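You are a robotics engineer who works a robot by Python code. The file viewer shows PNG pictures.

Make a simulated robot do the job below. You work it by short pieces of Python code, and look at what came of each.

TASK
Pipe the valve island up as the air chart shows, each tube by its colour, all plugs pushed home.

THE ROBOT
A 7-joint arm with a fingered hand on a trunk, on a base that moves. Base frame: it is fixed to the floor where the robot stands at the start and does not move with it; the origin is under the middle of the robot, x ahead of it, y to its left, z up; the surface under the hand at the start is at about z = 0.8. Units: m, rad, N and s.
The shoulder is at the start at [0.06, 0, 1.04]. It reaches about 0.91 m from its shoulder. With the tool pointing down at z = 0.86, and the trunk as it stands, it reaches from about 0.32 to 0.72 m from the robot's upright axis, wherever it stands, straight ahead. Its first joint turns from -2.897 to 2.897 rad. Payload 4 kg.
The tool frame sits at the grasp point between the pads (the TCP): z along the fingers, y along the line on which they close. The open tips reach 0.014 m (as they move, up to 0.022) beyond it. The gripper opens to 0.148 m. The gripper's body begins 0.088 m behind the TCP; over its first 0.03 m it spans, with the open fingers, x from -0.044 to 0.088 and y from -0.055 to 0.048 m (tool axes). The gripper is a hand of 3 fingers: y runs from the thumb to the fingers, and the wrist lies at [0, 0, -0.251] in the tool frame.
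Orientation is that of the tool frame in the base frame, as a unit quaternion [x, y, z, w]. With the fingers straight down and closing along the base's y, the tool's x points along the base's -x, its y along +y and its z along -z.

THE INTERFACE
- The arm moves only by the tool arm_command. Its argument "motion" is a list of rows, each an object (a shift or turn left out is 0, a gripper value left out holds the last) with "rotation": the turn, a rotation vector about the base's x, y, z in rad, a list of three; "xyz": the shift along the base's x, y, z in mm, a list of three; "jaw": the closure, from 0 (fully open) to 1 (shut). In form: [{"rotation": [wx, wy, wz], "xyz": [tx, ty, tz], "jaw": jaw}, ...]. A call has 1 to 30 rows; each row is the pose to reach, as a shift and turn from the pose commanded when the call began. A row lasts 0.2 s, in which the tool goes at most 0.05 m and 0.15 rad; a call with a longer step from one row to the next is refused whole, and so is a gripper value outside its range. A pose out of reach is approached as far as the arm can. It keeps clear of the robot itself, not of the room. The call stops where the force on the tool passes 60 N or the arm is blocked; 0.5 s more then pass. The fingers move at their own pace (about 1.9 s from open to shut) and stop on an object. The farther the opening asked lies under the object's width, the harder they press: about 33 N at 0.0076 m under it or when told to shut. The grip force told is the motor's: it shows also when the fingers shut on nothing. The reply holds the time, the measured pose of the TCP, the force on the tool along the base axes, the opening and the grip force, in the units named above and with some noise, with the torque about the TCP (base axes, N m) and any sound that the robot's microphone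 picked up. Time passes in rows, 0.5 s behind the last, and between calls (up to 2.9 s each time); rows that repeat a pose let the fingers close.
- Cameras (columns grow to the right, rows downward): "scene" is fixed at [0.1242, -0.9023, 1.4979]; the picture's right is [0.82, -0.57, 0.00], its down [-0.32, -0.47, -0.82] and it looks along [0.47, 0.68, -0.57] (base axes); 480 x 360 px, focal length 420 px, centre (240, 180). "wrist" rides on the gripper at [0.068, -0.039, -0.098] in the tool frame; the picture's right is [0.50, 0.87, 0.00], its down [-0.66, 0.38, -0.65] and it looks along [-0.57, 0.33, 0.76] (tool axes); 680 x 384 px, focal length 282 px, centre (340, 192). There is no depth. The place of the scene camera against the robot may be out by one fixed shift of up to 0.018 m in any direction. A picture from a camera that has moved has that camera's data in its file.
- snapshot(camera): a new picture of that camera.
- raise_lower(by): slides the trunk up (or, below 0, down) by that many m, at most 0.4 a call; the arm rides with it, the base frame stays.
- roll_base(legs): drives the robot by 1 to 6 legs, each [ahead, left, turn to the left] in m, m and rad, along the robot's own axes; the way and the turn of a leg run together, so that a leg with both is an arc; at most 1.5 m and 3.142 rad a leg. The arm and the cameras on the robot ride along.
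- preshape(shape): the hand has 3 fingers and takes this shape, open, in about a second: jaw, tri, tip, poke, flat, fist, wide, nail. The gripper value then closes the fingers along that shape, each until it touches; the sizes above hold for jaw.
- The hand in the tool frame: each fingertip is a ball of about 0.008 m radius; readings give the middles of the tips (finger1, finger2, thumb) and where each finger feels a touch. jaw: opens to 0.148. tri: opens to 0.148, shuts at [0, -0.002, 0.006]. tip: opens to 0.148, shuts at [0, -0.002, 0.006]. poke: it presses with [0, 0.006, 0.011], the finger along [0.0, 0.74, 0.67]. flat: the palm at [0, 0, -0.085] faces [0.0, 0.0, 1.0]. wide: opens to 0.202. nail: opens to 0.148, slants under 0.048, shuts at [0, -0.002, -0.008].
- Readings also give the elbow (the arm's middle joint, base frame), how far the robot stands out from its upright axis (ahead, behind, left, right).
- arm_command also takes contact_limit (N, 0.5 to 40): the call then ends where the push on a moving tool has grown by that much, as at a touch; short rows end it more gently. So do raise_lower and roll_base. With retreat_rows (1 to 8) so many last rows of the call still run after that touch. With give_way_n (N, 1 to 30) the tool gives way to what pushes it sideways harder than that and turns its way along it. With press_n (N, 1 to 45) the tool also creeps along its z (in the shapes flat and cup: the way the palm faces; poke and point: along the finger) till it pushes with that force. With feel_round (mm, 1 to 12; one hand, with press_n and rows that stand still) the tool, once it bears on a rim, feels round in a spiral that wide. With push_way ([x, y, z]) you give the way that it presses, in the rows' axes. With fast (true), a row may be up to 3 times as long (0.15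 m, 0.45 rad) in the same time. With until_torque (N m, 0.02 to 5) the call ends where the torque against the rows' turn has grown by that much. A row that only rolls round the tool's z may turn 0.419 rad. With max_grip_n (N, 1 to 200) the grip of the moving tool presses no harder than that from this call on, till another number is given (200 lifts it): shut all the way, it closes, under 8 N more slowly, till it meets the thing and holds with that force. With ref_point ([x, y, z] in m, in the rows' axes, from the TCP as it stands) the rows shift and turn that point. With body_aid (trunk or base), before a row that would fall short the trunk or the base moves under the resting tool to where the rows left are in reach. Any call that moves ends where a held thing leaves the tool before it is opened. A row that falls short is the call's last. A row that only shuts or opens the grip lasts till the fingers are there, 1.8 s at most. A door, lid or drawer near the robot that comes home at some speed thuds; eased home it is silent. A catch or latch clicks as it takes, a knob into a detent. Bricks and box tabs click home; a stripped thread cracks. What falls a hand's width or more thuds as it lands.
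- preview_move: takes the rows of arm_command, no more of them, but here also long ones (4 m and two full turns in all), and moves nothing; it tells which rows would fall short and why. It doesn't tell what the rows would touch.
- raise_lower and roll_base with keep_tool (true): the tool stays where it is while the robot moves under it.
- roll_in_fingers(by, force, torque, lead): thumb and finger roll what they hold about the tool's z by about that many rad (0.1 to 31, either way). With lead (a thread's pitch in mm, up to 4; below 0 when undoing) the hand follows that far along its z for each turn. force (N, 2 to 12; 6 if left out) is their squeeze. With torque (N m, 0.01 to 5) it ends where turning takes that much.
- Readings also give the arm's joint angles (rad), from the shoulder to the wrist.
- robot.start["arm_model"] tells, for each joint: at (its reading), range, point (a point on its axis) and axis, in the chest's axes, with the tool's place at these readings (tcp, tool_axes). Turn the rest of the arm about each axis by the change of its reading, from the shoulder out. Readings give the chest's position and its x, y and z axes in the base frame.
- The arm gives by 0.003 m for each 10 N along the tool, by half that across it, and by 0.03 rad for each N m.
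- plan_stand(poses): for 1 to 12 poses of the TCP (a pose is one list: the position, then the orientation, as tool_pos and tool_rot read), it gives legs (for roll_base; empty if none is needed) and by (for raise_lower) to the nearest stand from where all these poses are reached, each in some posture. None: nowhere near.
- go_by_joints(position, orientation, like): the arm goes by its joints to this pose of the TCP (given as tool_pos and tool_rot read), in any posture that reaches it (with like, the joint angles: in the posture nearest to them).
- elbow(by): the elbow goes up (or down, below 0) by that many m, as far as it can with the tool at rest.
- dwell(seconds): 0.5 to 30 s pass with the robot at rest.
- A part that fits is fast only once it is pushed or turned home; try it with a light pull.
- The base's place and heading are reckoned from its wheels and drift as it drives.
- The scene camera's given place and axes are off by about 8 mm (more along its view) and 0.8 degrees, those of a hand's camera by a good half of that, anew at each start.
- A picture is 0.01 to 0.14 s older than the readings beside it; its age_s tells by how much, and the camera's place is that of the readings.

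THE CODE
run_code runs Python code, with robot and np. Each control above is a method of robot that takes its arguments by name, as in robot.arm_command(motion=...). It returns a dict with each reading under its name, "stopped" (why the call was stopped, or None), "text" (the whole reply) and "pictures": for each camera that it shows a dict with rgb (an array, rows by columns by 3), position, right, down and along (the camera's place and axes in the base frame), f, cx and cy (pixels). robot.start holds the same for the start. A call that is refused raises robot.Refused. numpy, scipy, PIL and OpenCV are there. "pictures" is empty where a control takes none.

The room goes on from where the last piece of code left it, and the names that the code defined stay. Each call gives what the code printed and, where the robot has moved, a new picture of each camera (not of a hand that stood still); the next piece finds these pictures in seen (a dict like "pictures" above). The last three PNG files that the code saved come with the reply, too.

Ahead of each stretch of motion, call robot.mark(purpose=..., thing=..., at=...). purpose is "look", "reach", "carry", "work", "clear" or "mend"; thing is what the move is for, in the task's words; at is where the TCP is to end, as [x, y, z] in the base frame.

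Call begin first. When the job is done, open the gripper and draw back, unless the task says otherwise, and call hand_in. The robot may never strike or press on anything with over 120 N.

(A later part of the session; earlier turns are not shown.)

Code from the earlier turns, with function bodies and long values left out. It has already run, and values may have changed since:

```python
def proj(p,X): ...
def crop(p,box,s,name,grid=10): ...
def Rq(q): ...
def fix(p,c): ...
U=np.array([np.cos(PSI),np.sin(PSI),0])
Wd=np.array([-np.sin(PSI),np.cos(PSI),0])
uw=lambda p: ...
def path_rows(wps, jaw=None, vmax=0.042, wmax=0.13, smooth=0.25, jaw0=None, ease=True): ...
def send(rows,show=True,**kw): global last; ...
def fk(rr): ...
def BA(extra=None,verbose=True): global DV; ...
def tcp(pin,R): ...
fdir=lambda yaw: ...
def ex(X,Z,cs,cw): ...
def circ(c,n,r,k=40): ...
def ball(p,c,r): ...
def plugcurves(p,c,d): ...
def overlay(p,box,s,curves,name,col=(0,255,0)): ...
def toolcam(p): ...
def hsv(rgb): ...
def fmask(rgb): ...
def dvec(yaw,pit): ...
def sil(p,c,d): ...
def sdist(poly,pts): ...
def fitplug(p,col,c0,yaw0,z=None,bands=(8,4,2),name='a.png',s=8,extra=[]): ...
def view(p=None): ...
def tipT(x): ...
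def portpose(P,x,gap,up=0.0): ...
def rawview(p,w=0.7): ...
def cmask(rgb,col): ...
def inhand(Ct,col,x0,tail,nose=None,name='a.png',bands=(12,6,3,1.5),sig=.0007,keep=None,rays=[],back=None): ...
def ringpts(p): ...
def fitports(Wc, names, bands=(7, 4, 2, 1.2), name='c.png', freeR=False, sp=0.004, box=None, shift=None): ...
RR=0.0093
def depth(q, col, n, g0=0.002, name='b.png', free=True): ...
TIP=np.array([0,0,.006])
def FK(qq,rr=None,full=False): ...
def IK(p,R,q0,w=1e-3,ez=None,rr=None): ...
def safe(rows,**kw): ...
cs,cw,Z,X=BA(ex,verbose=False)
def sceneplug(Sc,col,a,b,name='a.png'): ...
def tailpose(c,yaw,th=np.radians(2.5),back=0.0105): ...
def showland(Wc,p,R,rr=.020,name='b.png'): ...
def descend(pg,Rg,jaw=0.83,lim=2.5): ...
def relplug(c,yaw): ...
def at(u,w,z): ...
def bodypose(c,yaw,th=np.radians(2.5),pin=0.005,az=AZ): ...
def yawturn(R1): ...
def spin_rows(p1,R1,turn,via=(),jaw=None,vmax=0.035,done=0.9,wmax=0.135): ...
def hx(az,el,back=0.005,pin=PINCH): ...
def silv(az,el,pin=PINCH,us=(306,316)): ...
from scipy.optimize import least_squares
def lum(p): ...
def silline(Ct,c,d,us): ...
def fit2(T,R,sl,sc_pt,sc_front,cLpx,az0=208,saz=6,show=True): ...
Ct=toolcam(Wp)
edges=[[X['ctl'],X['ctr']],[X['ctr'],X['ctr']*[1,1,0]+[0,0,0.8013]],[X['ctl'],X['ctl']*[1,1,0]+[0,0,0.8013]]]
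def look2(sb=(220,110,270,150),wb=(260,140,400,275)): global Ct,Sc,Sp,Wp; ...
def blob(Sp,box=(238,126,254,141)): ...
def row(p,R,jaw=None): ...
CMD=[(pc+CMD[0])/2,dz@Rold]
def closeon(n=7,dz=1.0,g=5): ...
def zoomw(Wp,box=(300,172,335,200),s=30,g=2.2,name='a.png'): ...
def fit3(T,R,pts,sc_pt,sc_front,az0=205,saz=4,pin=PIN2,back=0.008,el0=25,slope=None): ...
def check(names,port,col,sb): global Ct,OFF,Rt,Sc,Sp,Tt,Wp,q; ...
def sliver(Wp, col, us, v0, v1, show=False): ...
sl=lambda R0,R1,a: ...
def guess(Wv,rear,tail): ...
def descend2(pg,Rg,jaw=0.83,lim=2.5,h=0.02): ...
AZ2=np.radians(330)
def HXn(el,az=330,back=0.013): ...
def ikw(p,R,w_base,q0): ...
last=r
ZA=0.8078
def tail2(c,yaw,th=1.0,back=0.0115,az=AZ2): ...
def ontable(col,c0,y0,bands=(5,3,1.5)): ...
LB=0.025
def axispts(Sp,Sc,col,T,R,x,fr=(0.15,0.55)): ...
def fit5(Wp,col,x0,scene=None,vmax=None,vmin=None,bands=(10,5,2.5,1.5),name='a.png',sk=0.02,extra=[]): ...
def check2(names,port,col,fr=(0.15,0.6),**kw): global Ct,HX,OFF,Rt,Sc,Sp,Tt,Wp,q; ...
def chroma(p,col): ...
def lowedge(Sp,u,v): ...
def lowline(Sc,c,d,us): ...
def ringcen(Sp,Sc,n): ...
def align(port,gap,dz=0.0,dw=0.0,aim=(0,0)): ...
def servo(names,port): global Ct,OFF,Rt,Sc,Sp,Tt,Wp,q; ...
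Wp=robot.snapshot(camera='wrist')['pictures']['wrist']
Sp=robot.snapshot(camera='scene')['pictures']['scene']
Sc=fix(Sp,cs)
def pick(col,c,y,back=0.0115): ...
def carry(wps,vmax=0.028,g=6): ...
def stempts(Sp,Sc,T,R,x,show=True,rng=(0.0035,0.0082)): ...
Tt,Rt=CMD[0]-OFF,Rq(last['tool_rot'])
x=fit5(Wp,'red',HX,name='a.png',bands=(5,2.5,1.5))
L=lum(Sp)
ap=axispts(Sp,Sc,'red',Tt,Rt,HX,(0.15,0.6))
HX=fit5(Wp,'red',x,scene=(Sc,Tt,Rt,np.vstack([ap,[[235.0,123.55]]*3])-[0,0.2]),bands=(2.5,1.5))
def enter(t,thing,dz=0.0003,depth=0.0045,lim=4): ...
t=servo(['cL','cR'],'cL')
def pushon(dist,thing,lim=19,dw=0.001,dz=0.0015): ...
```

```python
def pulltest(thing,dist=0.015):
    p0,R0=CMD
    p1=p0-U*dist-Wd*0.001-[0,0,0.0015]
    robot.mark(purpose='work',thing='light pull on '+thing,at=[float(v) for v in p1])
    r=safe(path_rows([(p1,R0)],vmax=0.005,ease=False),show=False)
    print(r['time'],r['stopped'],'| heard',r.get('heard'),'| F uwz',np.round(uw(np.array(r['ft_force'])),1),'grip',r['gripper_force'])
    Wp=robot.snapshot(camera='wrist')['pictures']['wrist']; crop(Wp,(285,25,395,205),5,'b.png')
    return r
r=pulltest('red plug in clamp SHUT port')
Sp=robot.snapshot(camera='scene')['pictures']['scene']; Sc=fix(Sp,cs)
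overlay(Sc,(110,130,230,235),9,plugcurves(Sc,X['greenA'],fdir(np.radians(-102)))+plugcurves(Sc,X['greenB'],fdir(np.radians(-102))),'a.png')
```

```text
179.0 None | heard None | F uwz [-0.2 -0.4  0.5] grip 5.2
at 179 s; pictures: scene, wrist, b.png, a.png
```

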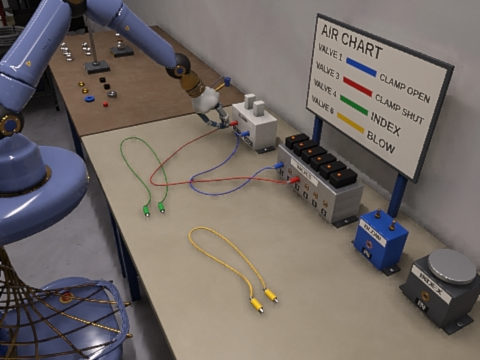

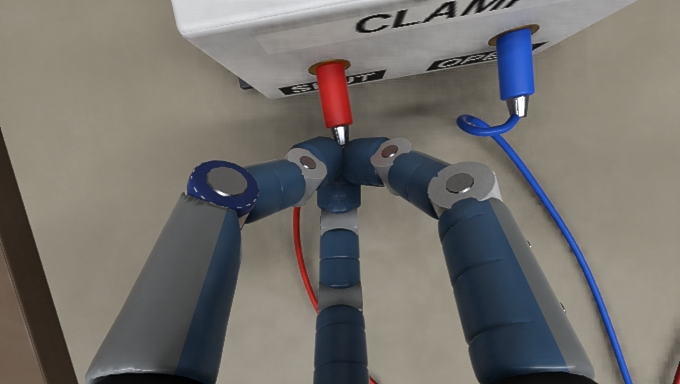

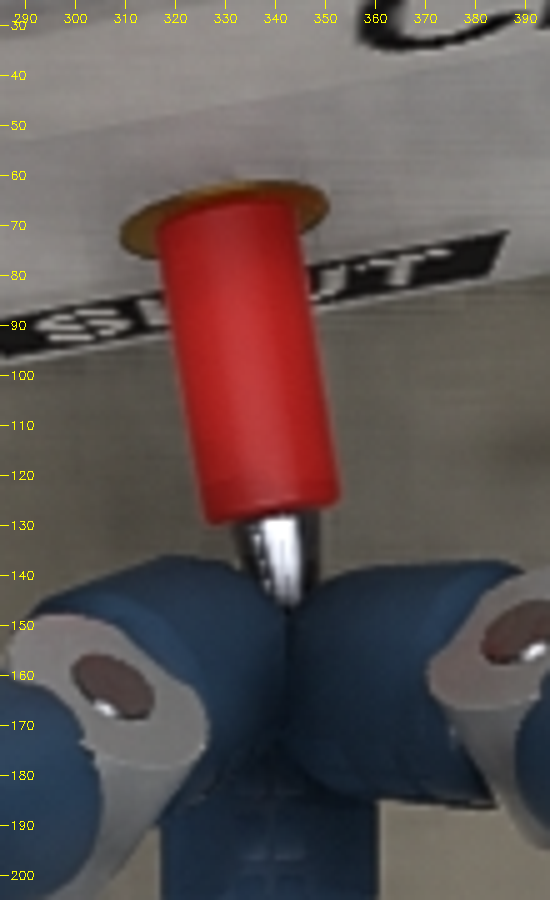

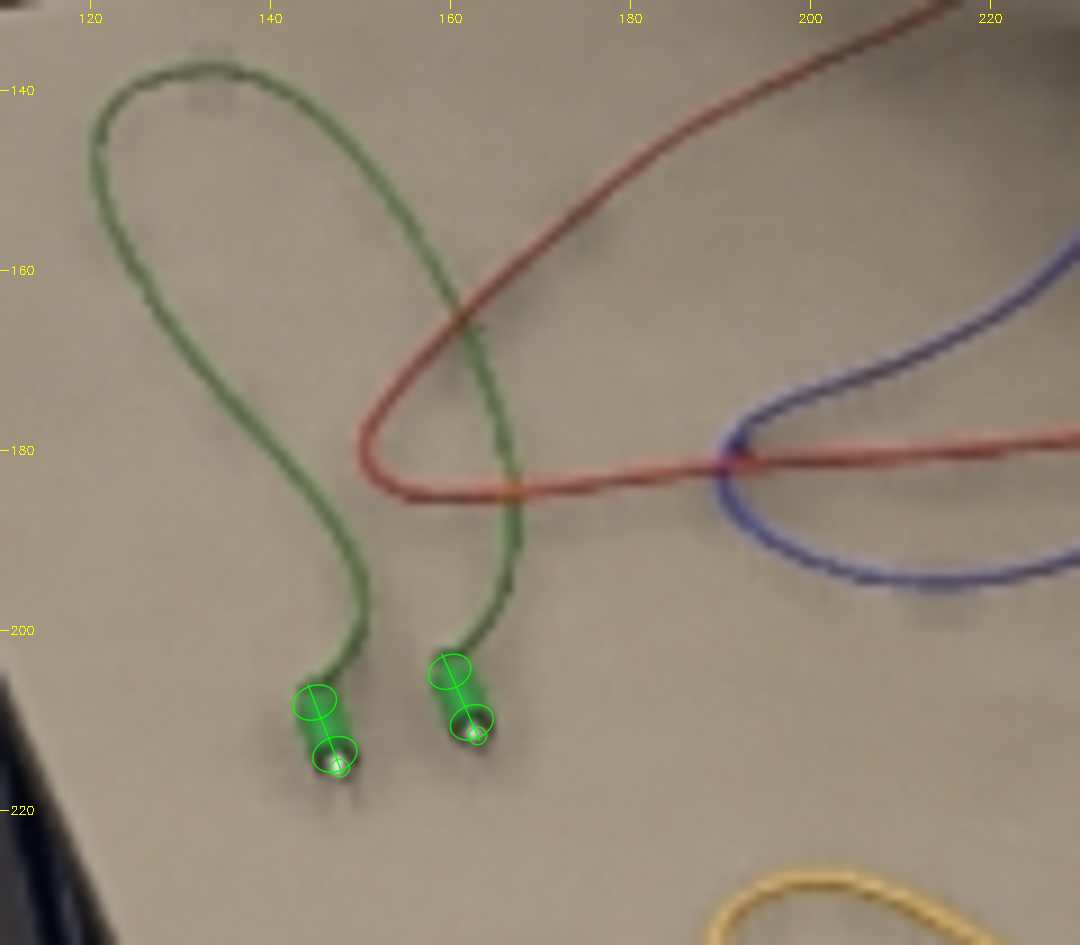

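```python
def release(thing):
    p0,R0=CMD
    robot.mark(purpose='clear',thing=thing,at=[float(v) for v in p0+[0,0,0.02]])
    r=safe([row(p0+U*0.001,R0,0.9),row(p0+[0,0,0.006],R0,0.84),row(p0+[0,0,0.02]-U*0.004,R0,0.82)],show=False)
    CMD[0]=(CMD[0]+2*np.array(r['tool_pos']))/3
    return r
cG=X['greenB'].copy(); cG[2]=ZA; yG=np.radians(-101)
pg,Rg=tail2(cG,yG); hov=pg+[0,0,0.03]
R0=CMD[1]
wps=[(at(0.72,0.21,0.9),sl(R0,Rg,0.12)),(at(0.56,0.08,0.9),sl(R0,Rg,0.7)),(hov+[0,0,0.015]+U*0.01+Wd*0.01,sl(R0,Rg,0.97)),(hov,Rg)]
rows=path_rows(wps,jaw=0.8,vmax=0.04); print(len(rows))
t=robot.preview_move(motion=rows+[row(pg,Rg)])['text']; print(t)
if t.startswith('every'):
    release('red plug in clamp SHUT port')
    robot.mark(purpose='reach',thing='green tube plug',at=[float(v) for v in pg])
    r=safe(path_rows(wps,jaw=0.8,vmax=0.04))
    Wv=view()
    cG,yG=fitplug(Wv,'green',cG,yG,z=ZA,bands=(10,4,2),name='a.png')
    pg,Rg=tail2(cG,yG); showland(Wv,pg,Rg)
```

```text
14
every row is in reach
fingertips at the last pose, as now bent (base frame): [[0.451, -0.074, 0.812], [0.46, -0.069, 0.81], [0.463, -0.077, 0.811]]
time: 183.4
tool_pos: [0.4573, -0.0714, 0.8446]
tool_rot: [-0.416, 0.909, -0.007, -0.005]
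ft_force: [0.2, 0.6, -0.8]
ft_torque: [0.0, -0.01, 0.01]
width: 0.0277
gripper_force: 0.1
fingertips: [[0.0201, 0.0125, 0.0069], [-0.0187, 0.0114, 0.0061], [0.0002, -0.0229, 0.006]]
joint angles: [-0.353, 0.548, -1.012, 2.229, 0.703, 0.721, 2.573]
joints allow a turn about the tool's z of: [0.873, -6.283]
trunk travel left (down, up): [-0.474, 0.116]
err mm [-2.1 -0.4 -0.7] deg [ 0.01 -0.    0.18]
plug [ 0.4575 -0.0925  0.8078] yaw -102.9 n 252 rms 0.37
at 183 s; pictures: scene, wrist, a.png, b.png
```

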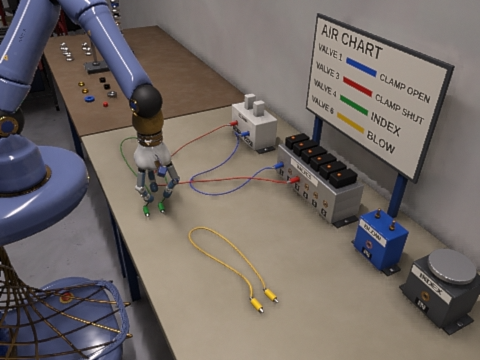

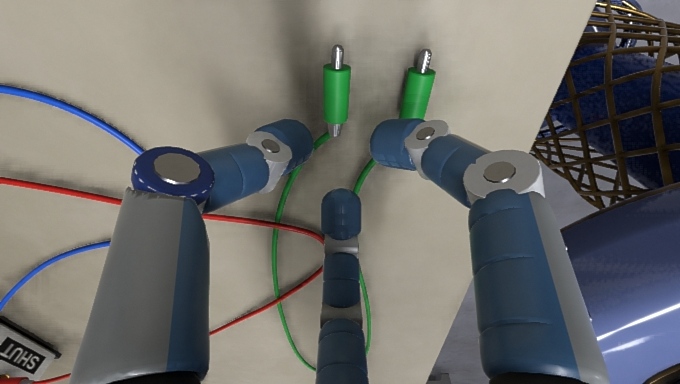

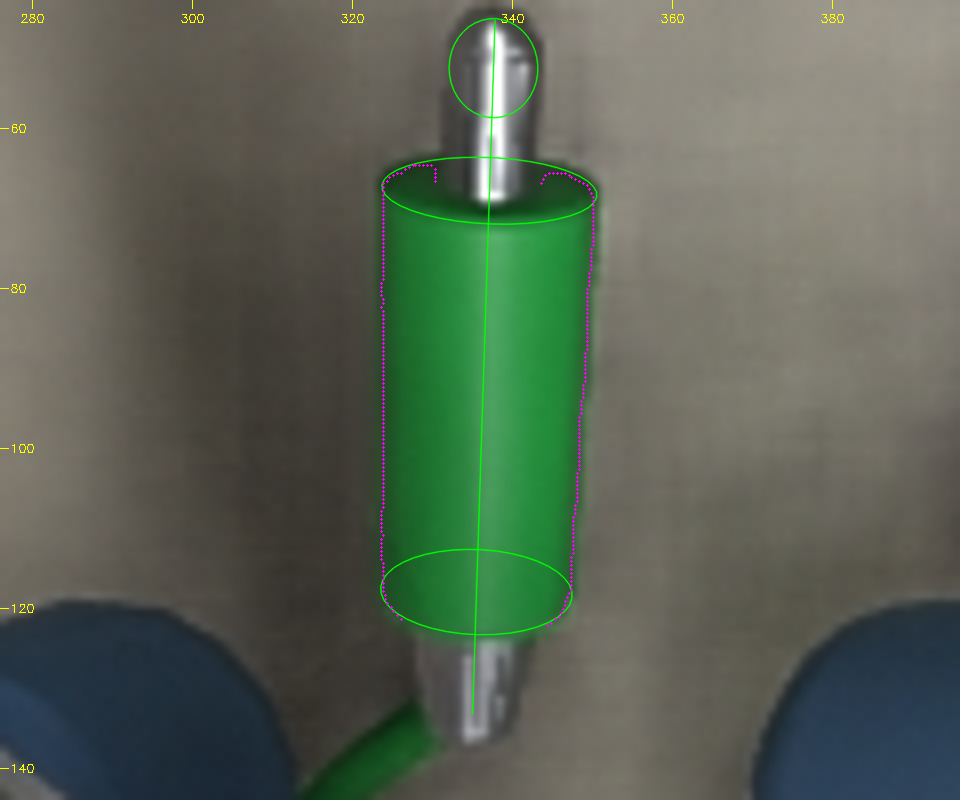

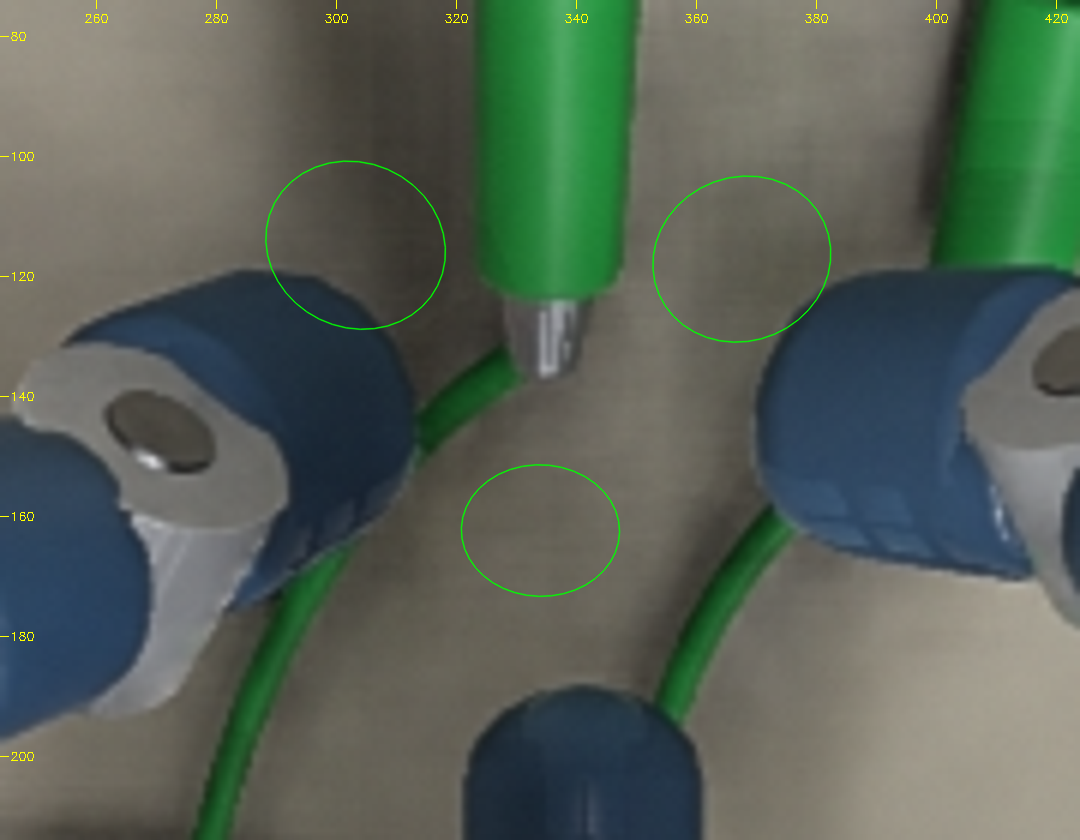

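```python
def pick(col,c,y,back=0.0115,jaw=0.825):
    pg,Rg=tail2(c,y,back=back)
    r=descend2(pg,Rg,jaw=jaw)
    if not r['stopped'] or abs(r['tool_pos'][2]-pg[2])>0.004: print('check contact'); return None
    c,y=ontable(col,c+np.r_[(CMD[0]-pg)[:2],0],y,bands=(8,4,2))
    R=Rq(last['tool_rot']); T=np.r_[CMD[0][:2],0.8153]
    rear=c-fdir(y)*LB/2-T-R@TIP; e=rear-fdir(y)*back; e[2]=0
    if np.linalg.norm(e)>0.004: print('off by',e); return c,y
    rows=[{'xyz':[0,0,-1.5],'jaw':1.0} for i in range(7)]
    r=send(rows,max_grip_n=5)
    c,y=ontable(col,c+fdir(y)*0.001,y)
    crop(view(),(270,30,420,220),6,'b.png')
    return c,y
res=pick('green',cG,yG)
```

```text
stopped in row 6: the force on the tool changed by as much as was asked; the commanded pose now lies on the row's line, as far along as the tool got [-1.0, -0.3, 0.7] [None, [-0.0168, 0.009, 0.0156], None] z-plan 0.7
plug [ 0.4555 -0.0939  0.8078] yaw -102.8 n 298 rms 0.37
rear face fwd,left [13.1 -0.7] az 330.1
time: 187.5
tool_pos: [0.4622, -0.0687, 0.816]
tool_rot: [-0.401, 0.916, -0.007, -0.005]
ft_force: [1.1, 1.9, 4.8]
mean force: [0.79, 0.81, 5.55]
ft_torque: [0.05, -0.02, -0.03]
width: 0.0014
gripper_force: 4.8
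fingertips: [[0.0094, 0.0055, 0.0058], [-0.0054, 0.0035, 0.0058], [-0.0001, -0.0097, 0.006]]
touch: [[0.008, 0.0006, 0.0071], [-0.005, 0.002, 0.0148], [0.0037, -0.005, 0.008]]
joint angles: [-0.293, 0.613, -0.925, 2.232, 0.803, 0.668, 2.545]
joints allow a turn about the tool's z of: [0.698, -6.283]
trunk travel left (down, up): [-0.474, 0.116]
err mm [0.3 0.3 1.5] deg [ 0.05 -0.1   0.  ]
plug [ 0.4555 -0.0938  0.8078] yaw -100.0 n 255 rms 0.25
rear face fwd,left [13.  -1.4] az 327.3
at 190 s; pictures: scene, wrist, a.png, b.png
```

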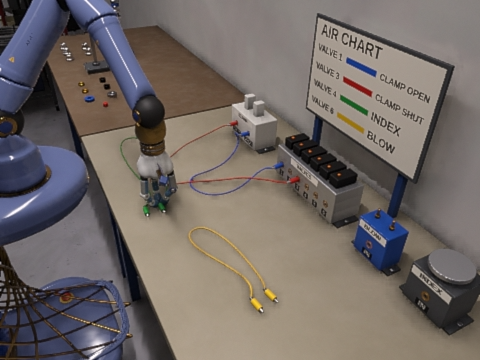

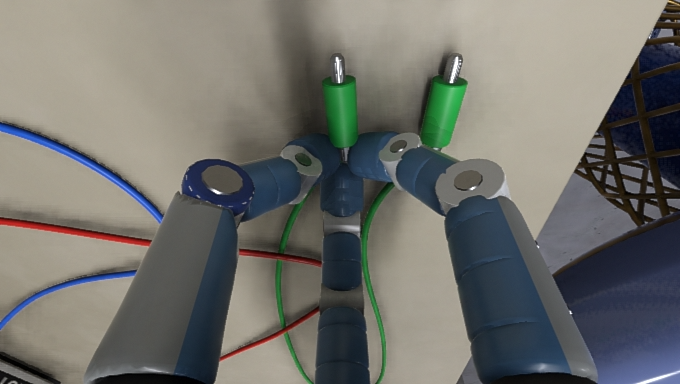

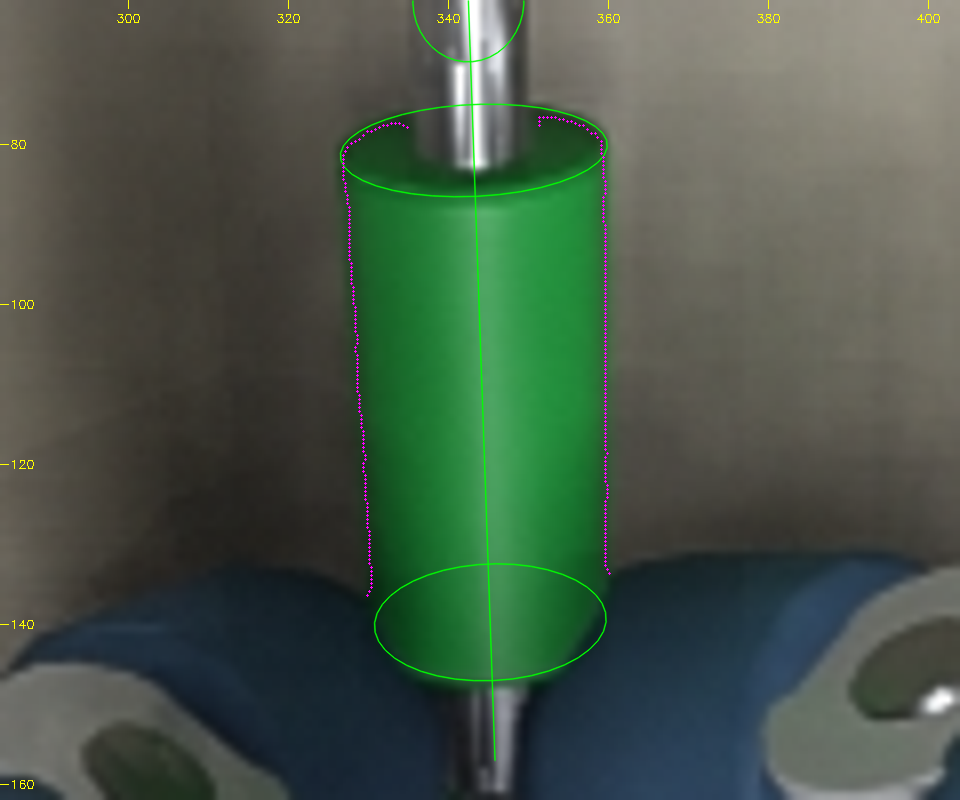

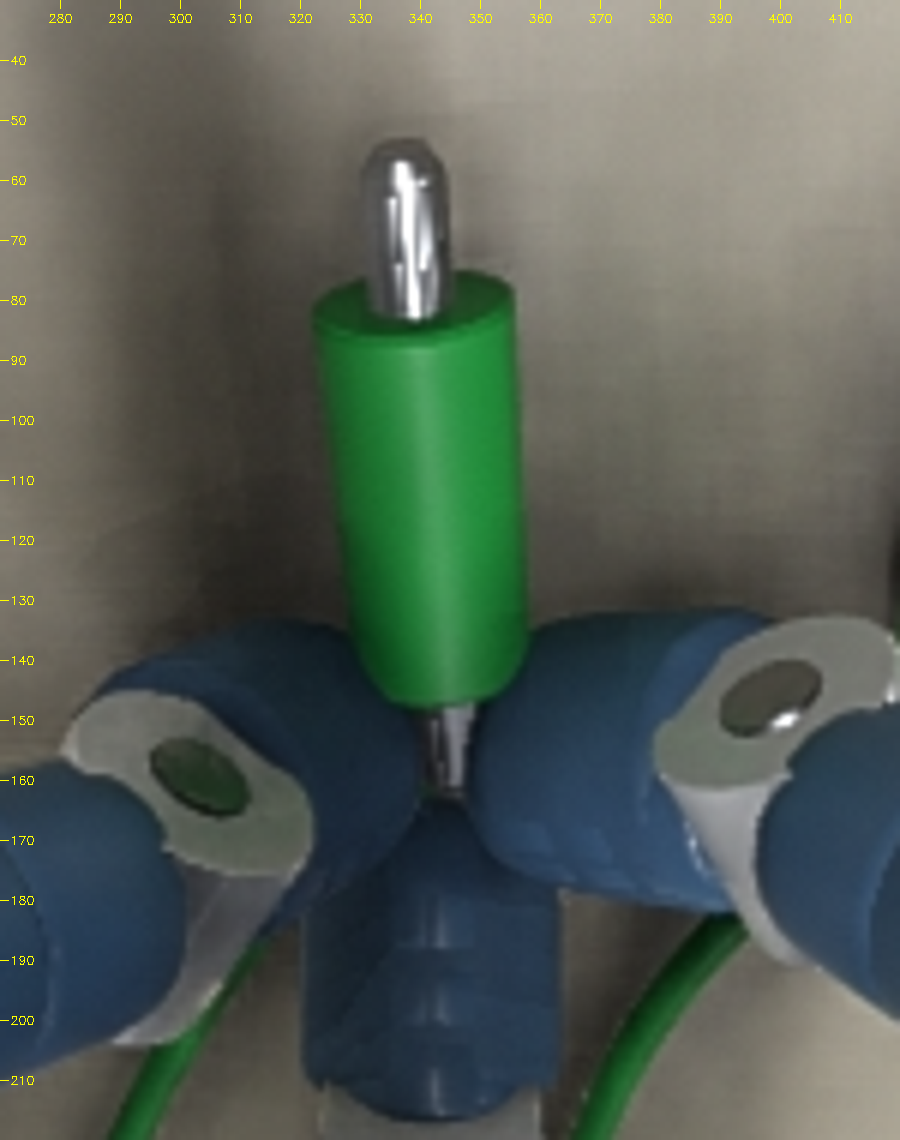

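```python
HX=HXn(32,az=321,back=0.015)
pv,Rv=portpose(X['v4'],HX,0.024); pv=pv+[0,0,0.003]
robot.mark(purpose='carry',thing='green tube plug to valve 4',at=[float(v) for v in pv])
p0,R0=CMD
r=carry([(at(0.475,-0.045,0.858),sl(R0,Rv,0.15)),(at(0.55,-0.13,0.866),sl(R0,Rv,0.55)),(at(0.67,-0.168,0.866),sl(R0,Rv,0.95)),(pv,Rv)],vmax=0.03)
look2(sb=(265,165,325,205),wb=(270,0,410,180))
```

```text
19
time: 194.4
tool_pos: [0.7155, -0.2665, 0.8542]
tool_rot: [0.882, -0.383, 0.264, -0.076]
ft_force: [-0.5, 0.5, -0.6]
ft_torque: [0.0, 0.0, 0.02]
width: 0.0005
gripper_force: 2.8
fingertips: [[0.0088, 0.0062, 0.0044], [-0.0046, 0.0027, 0.0073], [-0.0003, -0.0106, 0.0066]]
touch: [[0.0056, 0.0011, 0.0072], -, [0.0034, -0.0045, 0.0091]]
joint angles: [0.464, 0.897, -0.288, 1.314, 0.932, 0.674, 0.991]
joints allow a turn about the tool's z of: [2.094, -5.236]
trunk travel left (down, up): [-0.474, 0.116]
err mm [ 1.7  1.8 -2.8] deg [ 0.29  0.07 -0.16]
at 194 s; pictures: scene, wrist, a.png, b.png
```

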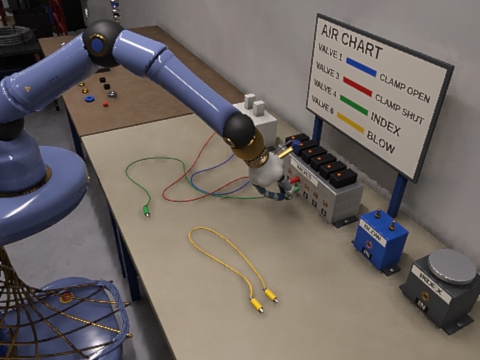

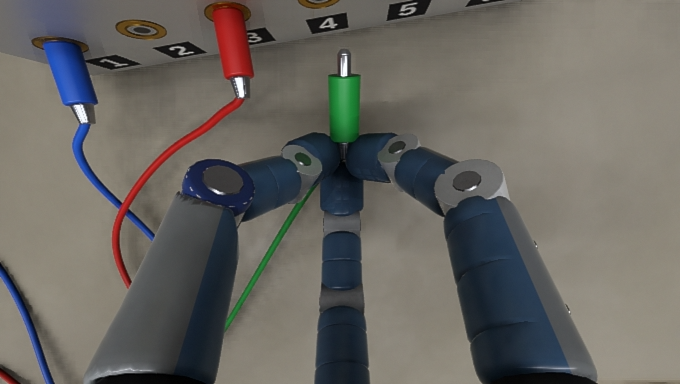

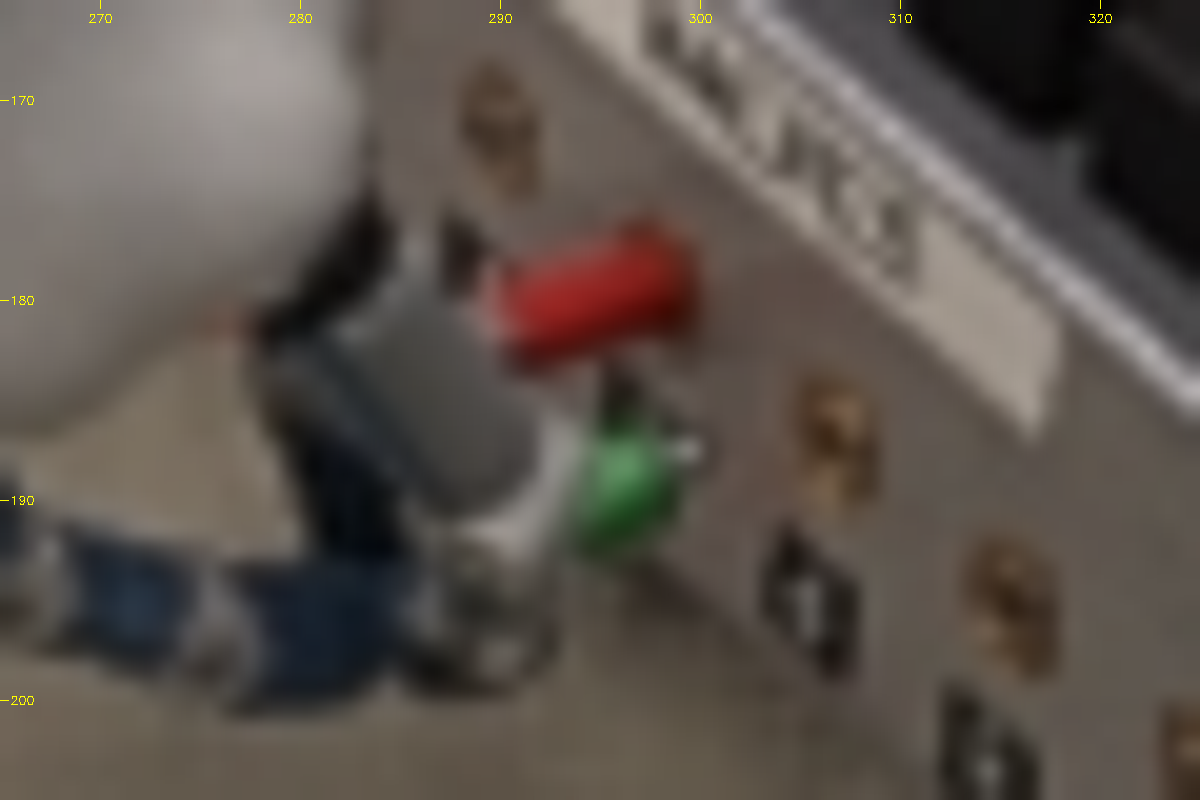

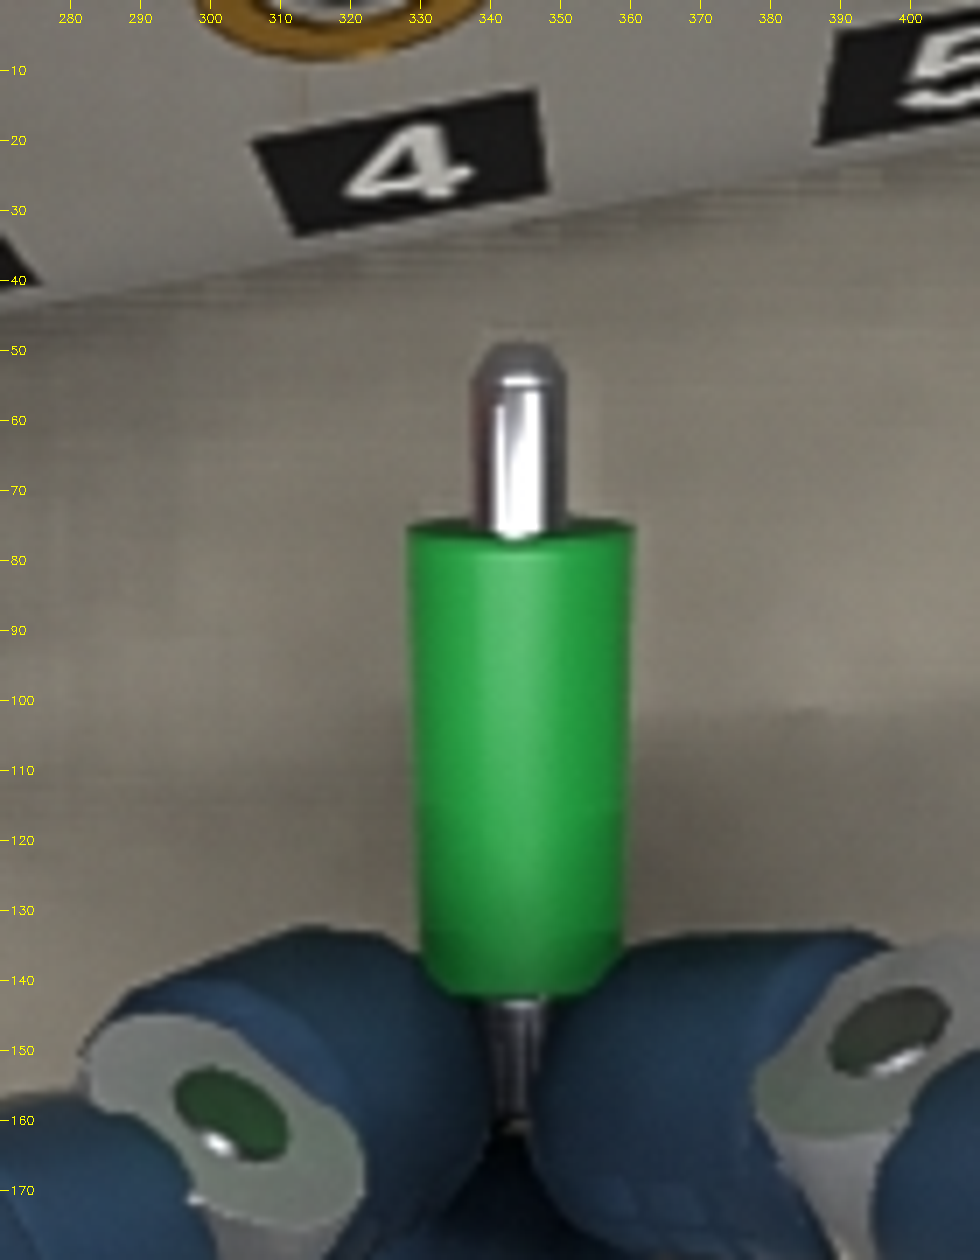

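```python
W=view(Wp); q,Tt,Rt=fitports(W,['v1','v2','v3','v4'],bands=(9,5,2,1.2)); OFF=CMD[0]-Tt; print(uw(OFF))
x=fit5(Wp,'green',HXn(10,az=330,back=0.014),vmax=136)
c=Tt+Rt@x[:3]; d=Rt@dvec(x[3],x[4])
overlay(Sc,(282,178,312,200),34,plugcurves(Sc,c,d),'b.png')
L=lum(Sp); print(np.arange(293,303))
for v in range(184,194): print(v,np.round(L[v,293:303]).astype(int),np.round(chroma(Sp,'green')[v,293:303]).astype(int))
```

```text
cam shift uwz [ 1.2 -0.9 -3.2] turn [-0.15 -0.39  0.24] R 9.3 sd [0.5 0.4 0.4] n {'v1': 107, 'v2': 219, 'v3': 156, 'v4': 92} cost 25.1
[-0.0018  0.0005  0.0032]
rear fwd,left,z [12.1 -1.3 11.9] az,el [329.2  18.8] k 1.01 tip sd [0.1 0.2 3.7] cost 3.0 n 293
[293 294 295 296 297 298 299 300 301 302]
184 [85 85 39 35 67 88 86 81 81 81] [-8 -6 -8 -8 -5 -5 -5 -6 -6 -6]
185 [93 82 35 44 62 68 85 80 81 82] [-4 -2  3  3 -1 -4 -5 -6 -6 -7]
186 [124  92  52  61  73  56  70  71  81  82] [-1  3 17 17  7  1 -4 -7 -7 -8]
187 [139 113 105 109  93  99 120  69  79  82] [ 0  7 16 18 15  4 -1 -6 -8 -9]
188 [126 102 119 120  90  71  70  68  84  82] [ 2 10 18 21 22 10 -1 -7 -8 -9]
189 [108  95 102  87  65  49  74  82  83  80] [ 3 13 21 30 30 16 -1 -6 -8 -9]
190 [92 85 70 55 47 47 86 83 80 80] [ 5 15 29 38 30 11 -2 -6 -8 -8]
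191 [75 59 46 45 55 66 83 82 83 84] [ 5 18 29 27 11  1 -4 -6 -7 -7]
192 [67 48 48 55 60 79 82 79 80 87] [ 3 10 11  5  0 -4 -6 -7 -6 -6]
193 [78 67 57 47 43 58 77 81 82 84] [-1  0  0 -3 -5 -6 -6 -6 -6 -5]
at 194 s; pictures: c.png, a.png, b.png
```

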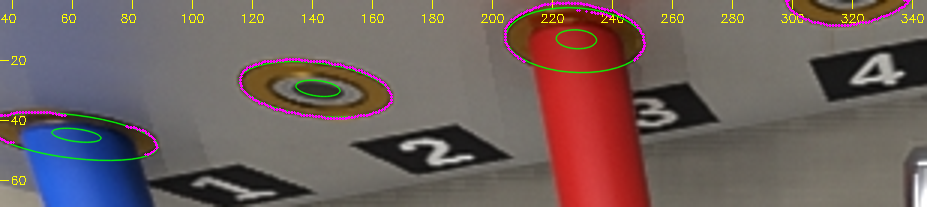

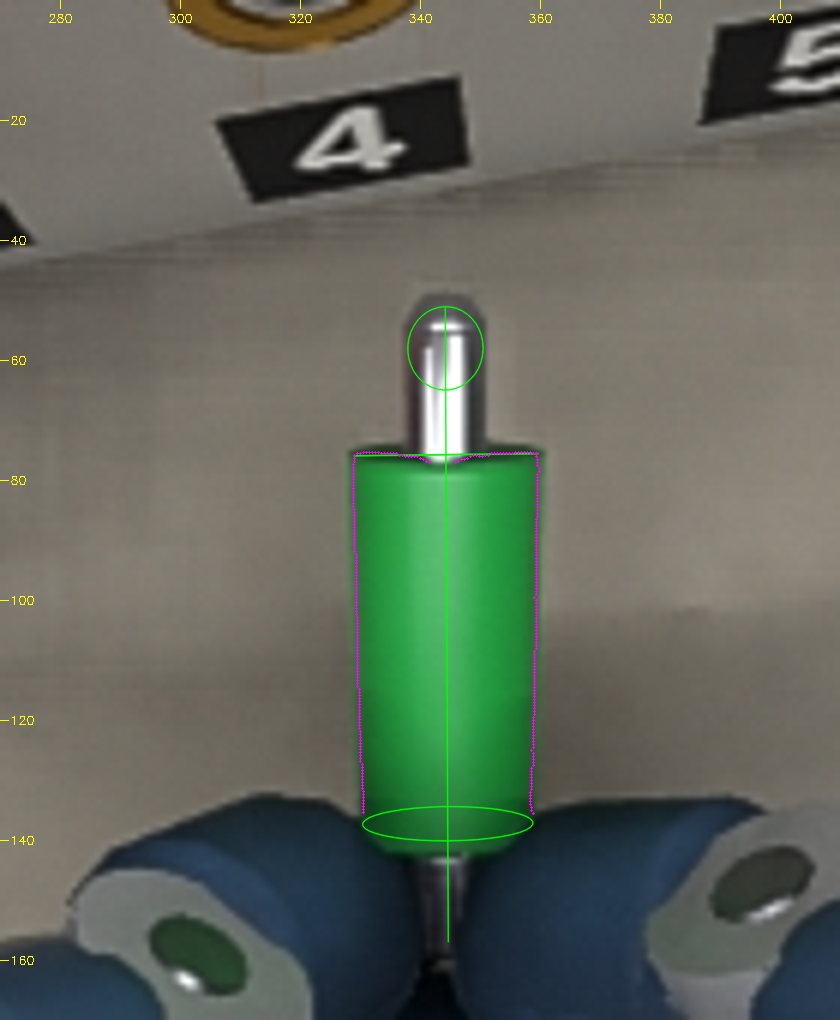

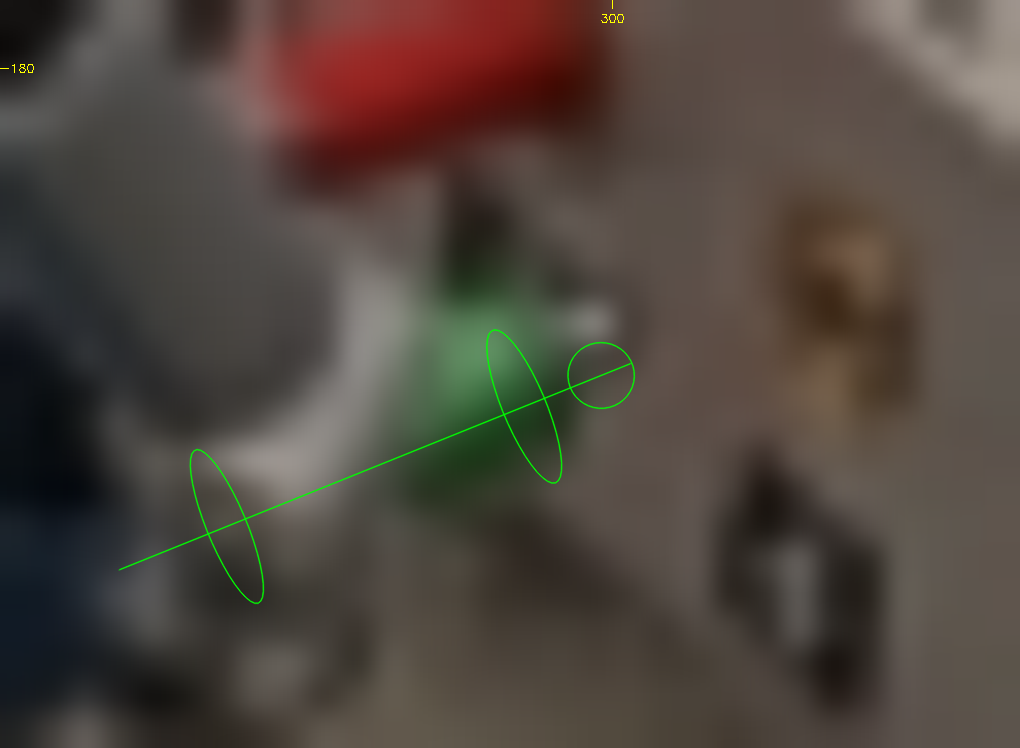

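```python
def fit6(Wp,col,x0,scene=None,el=None,tip=None,vmax=None,vmin=None,bands=(5,2.5,1.5),name='a.png',sk=0.02):
    Ct=toolcam(Wp); C=Ct['position']; x=np.r_[x0[:5],1.0]; f0=dvec(AZ2,0); l0=dvec(AZ2-np.pi/2,0)
    cd=lambda x:(C+(x[:3]-C)/x[5],dvec(x[3],x[4]))
    for b in bands:
        pts=edges(Ct,col,*cd(x),b)
        if vmax: pts=pts[pts[:,1]<vmax]
        if vmin: pts=pts[pts[:,1]>vmin]
        def f(x):
            c,d=cd(x); s=sdist(sil(Ct,c,d),pts); s=np.sign(s)*np.sqrt(np.log1p((s/(b/3))**2))*(b/3)
            o=[s/0.3/np.sqrt(max(1,len(s)/8)),[(x[5]-1)/sk]]
            if el is not None: o.append([(np.degrees(x[4])-el[0])/el[1]])
            if tip is not None:
                e=proj(Ct,c+d*(LB/2+0.0094))-tip; o.append(e/np.array([0.5,0.4]))
            if scene is not None and len(scene):
                a=proj(Sc,Tt+Rt@(x[:3]+d*LB/2)); b_=proj(Sc,Tt+Rt@(x[:3]-d*LB/2)); px=np.array(scene)
                o.append((a[1]+(px[:,0]-a[0])*(b_[1]-a[1])/(b_[0]-a[0])-px[:,1])/0.12/np.sqrt(len(px)))
            return np.concatenate(o)
        s=least_squares(f,x,x_scale=[1e-3,1e-3,1e-3,.05,.05,.01]); x=s.x
    c,d=cd(x); re=x[:3]-d*LB/2
    print('rear fwd,left,z',np.round([re@f0*1000,re@l0*1000,re[2]*1000],1),'az,el',np.round(np.degrees(x[3:5]),1),'k',round(x[5],3),'cost',round(s.cost,1),'n',len(pts))
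    box=(280,10,400,160); overlay(Ct,box,7,plugcurves(Ct,c,d),name)
    return x[:5]
HX=fit6(Wp,'green',x,scene=np.array([[296.5,189.4],[297.5,188.9],[299.5,187.9]])-[0,0.1],el=(12.5,1.5),tip=np.array([344.2,48.8]),vmax=134,vmin=80)
print(np.round(uw(Tt+Rt@tipT(HX)-X['v4'])*1000,1),uw(Rt@dvec(HX[3],HX[4])))
p1,R1=align('v4',0.008,dz=0.0005,aim=(0,4))
print(np.degrees(np.arccos(-R1[2,2])),uw(p1+R1@Ct['position']))
r=safe(path_rows([(p1,R1)],vmax=0.01,wmax=0.08),show=False); print(r['ft_force'],r['gripper_force'])
Wp=robot.snapshot(camera='wrist')['pictures']['wrist']; crop(Wp,(230,0,450,170),5,'b.png')
Sp=robot.snapshot(camera='scene')['pictures']['scene']; Sc=fix(Sp,cs); crop(Sp,(288,176,314,198),40,'c.png')
```

```text
rear fwd,left,z [13.  -1.3 11. ] az,el [329.1  12.4] k 0.993 cost 0.6 n 216
[-26.   -7.5  11.8] [ 0.9325 -0.1371  0.3342]
16.396506155284495 [ 0.8058 -0.1749  0.9753]
[1.2, -0.5, 0.1] 3.2
at 196 s; pictures: scene, wrist, a.png, b.png, c.png
```

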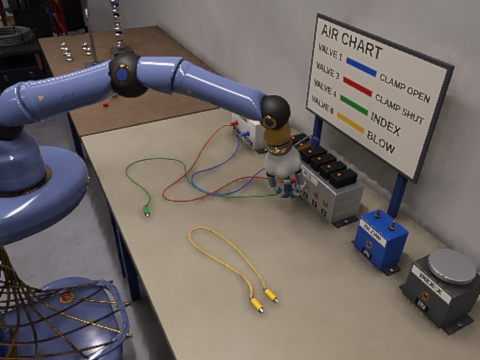

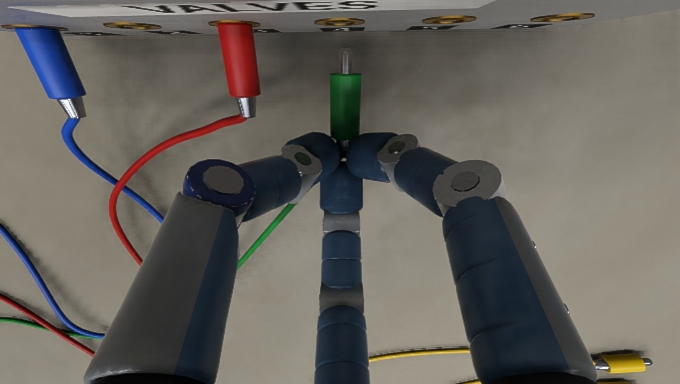

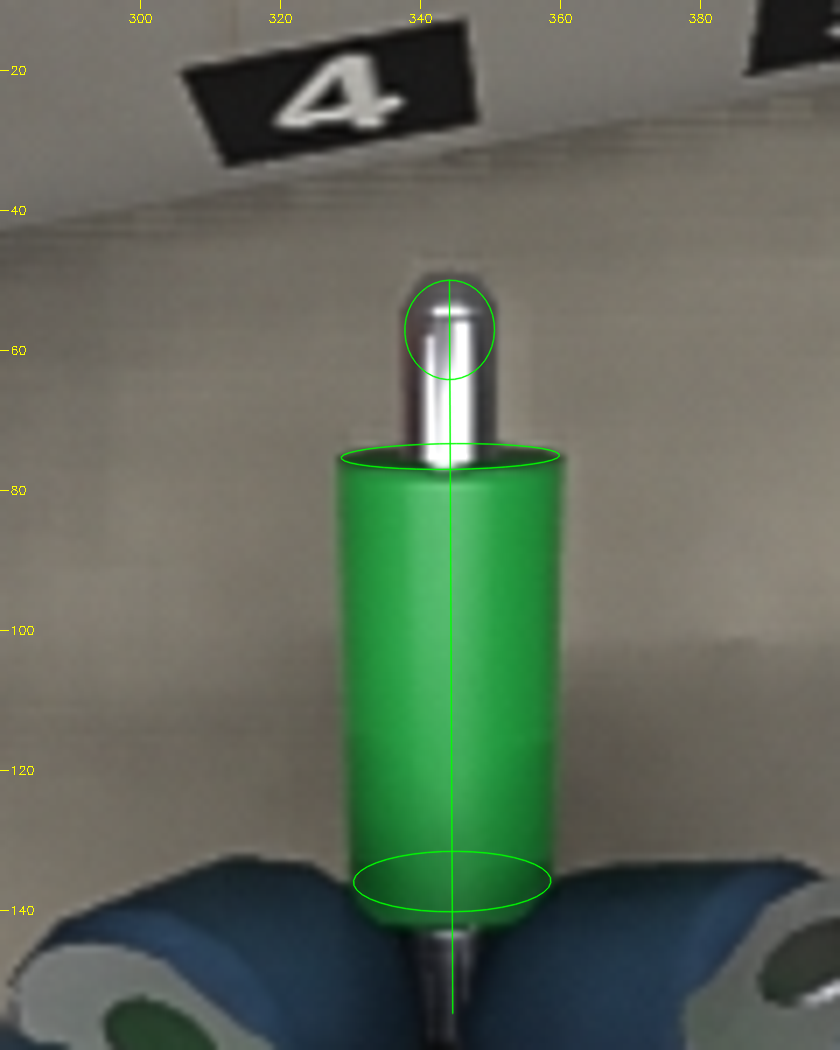

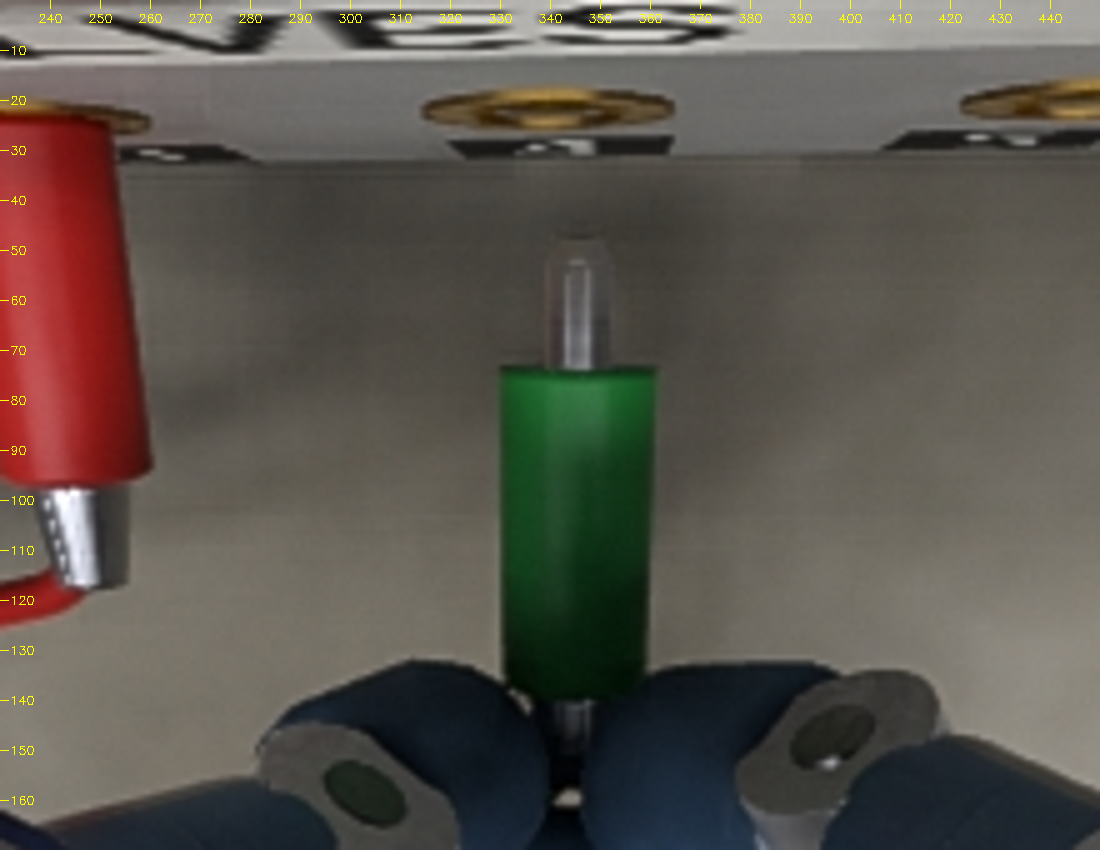

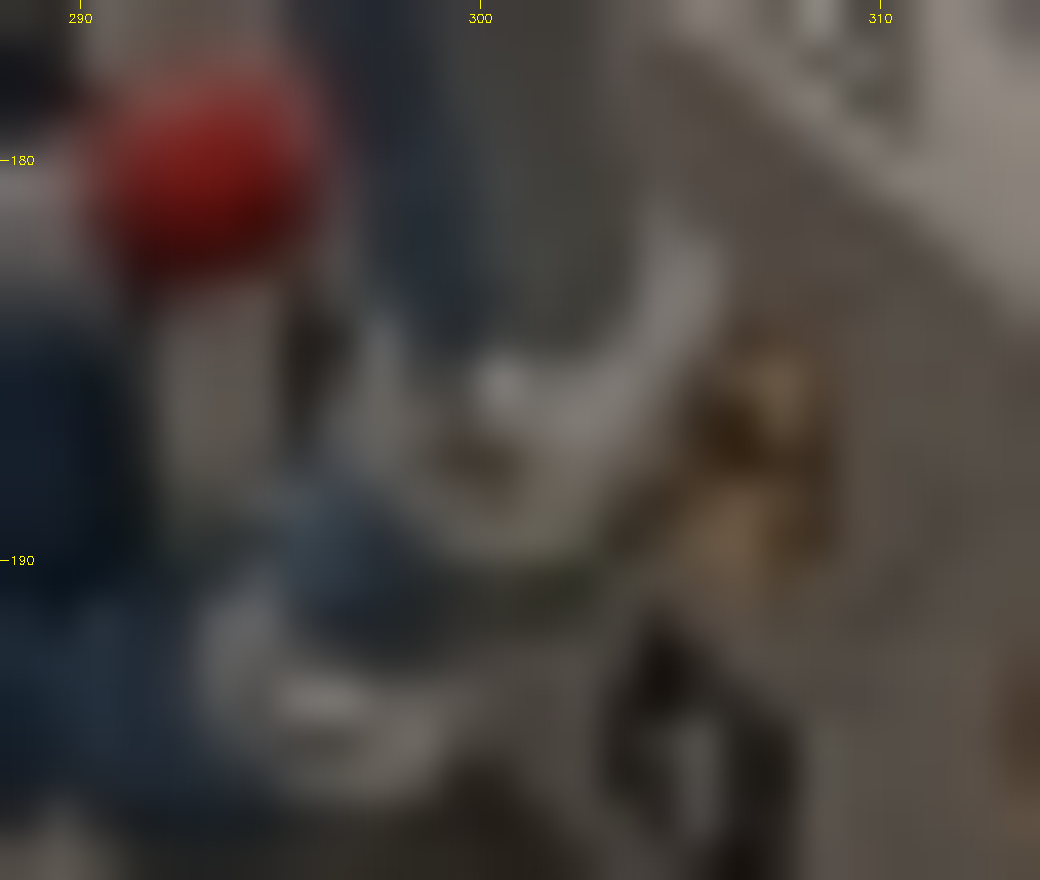

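```python
W=view(Wp); W['position']=W['position']-OFF
q,Tt,Rt=fitports(W,['v2','v4','v5','v6'],bands=(7,4,2,1.2)); OFF=CMD[0]-Tt; print(uw(OFF))
Ct=toolcam(Wp)
L=lum(Sp); print(np.arange(298,308))
for v in range(185,195): print(v,np.round(L[v,298:308]).astype(int),np.round(chroma(Sp,'green')[v,298:308]).astype(int))
x=fit6(Wp,'green',HX,el=(18.5,1.0),tip=np.array([345.6,47.2]),vmax=132,vmin=78,sk=0.005)
c=Tt+Rt@x[:3]; d=Rt@dvec(x[3],x[4])
print('tip-port',np.round(uw(Tt+Rt@tipT(x)-X['v4'])*1000,1),uw(d),'low edge',silline(Sc,c,d,(300.5,301.5,302.5)))
cr=X['v3']-U*(0.0003+LB/2)
overlay(q,(205,10,375,150),7,plugcurves(q,cr,U)+plugcurves(q,c,d),'a.png')
overlay(Sc,(288,176,314,198),40,plugcurves(Sc,c,d)+[circ(X['v4'],U,RR)],'b.png')
```

```text
cam shift uwz [-2.8 -1.6  1.2] turn [-0.06 -0.53  0.1 ] R 9.3 sd [0.3 0.5 0.4] n {'v2': 218, 'v4': 200, 'v5': 231, 'v6': 238} cost 22.3
[-0.0001  0.002   0.0025]
[298 299 300 301 302 303 304 305 306 307]
185 [ 71  71 119 102 108 120 101  67  72  88] [ -1  -1  -1  -1  -2  -2  -3  -8 -10  -9]
186 [ 87  73 101 112 123 113  84  48  43  75] [ -3  -3  -2  -2  -2  -3  -5 -11 -15 -10]
187 [ 79  61  66  96 107  92  74  52  41  51] [ -2  -5  -4  -3  -3  -4  -7 -12 -17 -14]
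188 [83 81 78 96 95 67 52 66 80 67] [ -1  -3  -4  -3  -3  -5 -10 -11 -11 -11]
189 [62 84 92 94 79 51 61 83 89 62] [  2  -1  -3  -2  -2  -5  -8  -8 -10 -12]
190 [42 49 58 52 50 64 72 78 84 69] [ 5  1 -2 -2 -1 -3 -5 -8 -8 -9]
191 [38 47 51 50 57 65 47 70 79 73] [ 4 -1 -2 -2 -2 -3 -7 -7 -7 -6]
192 [50 61 67 71 74 57 22 43 73 77] [  0  -2  -4  -3  -3  -4 -10  -6  -5  -4]
193 [90 83 72 68 72 39 22 41 47 66] [-2 -3 -3 -4 -3 -6 -8 -5 -5 -4]
194 [103  72  63  67  68  36  49  74  35  38] [-3 -3 -4 -4 -4 -6 -3 -3 -4 -6]
rear fwd,left,z [12.  -1.6 17.1] az,el [330.1  18.4] k 1.0 cost 3.7 n 221
tip-port [-8.9 -2.  -8.2] [ 0.9995 -0.0134 -0.0296] low edge [194.063  193.7826 193.5022]
at 196 s; pictures: c.png, a.png, b.png
```

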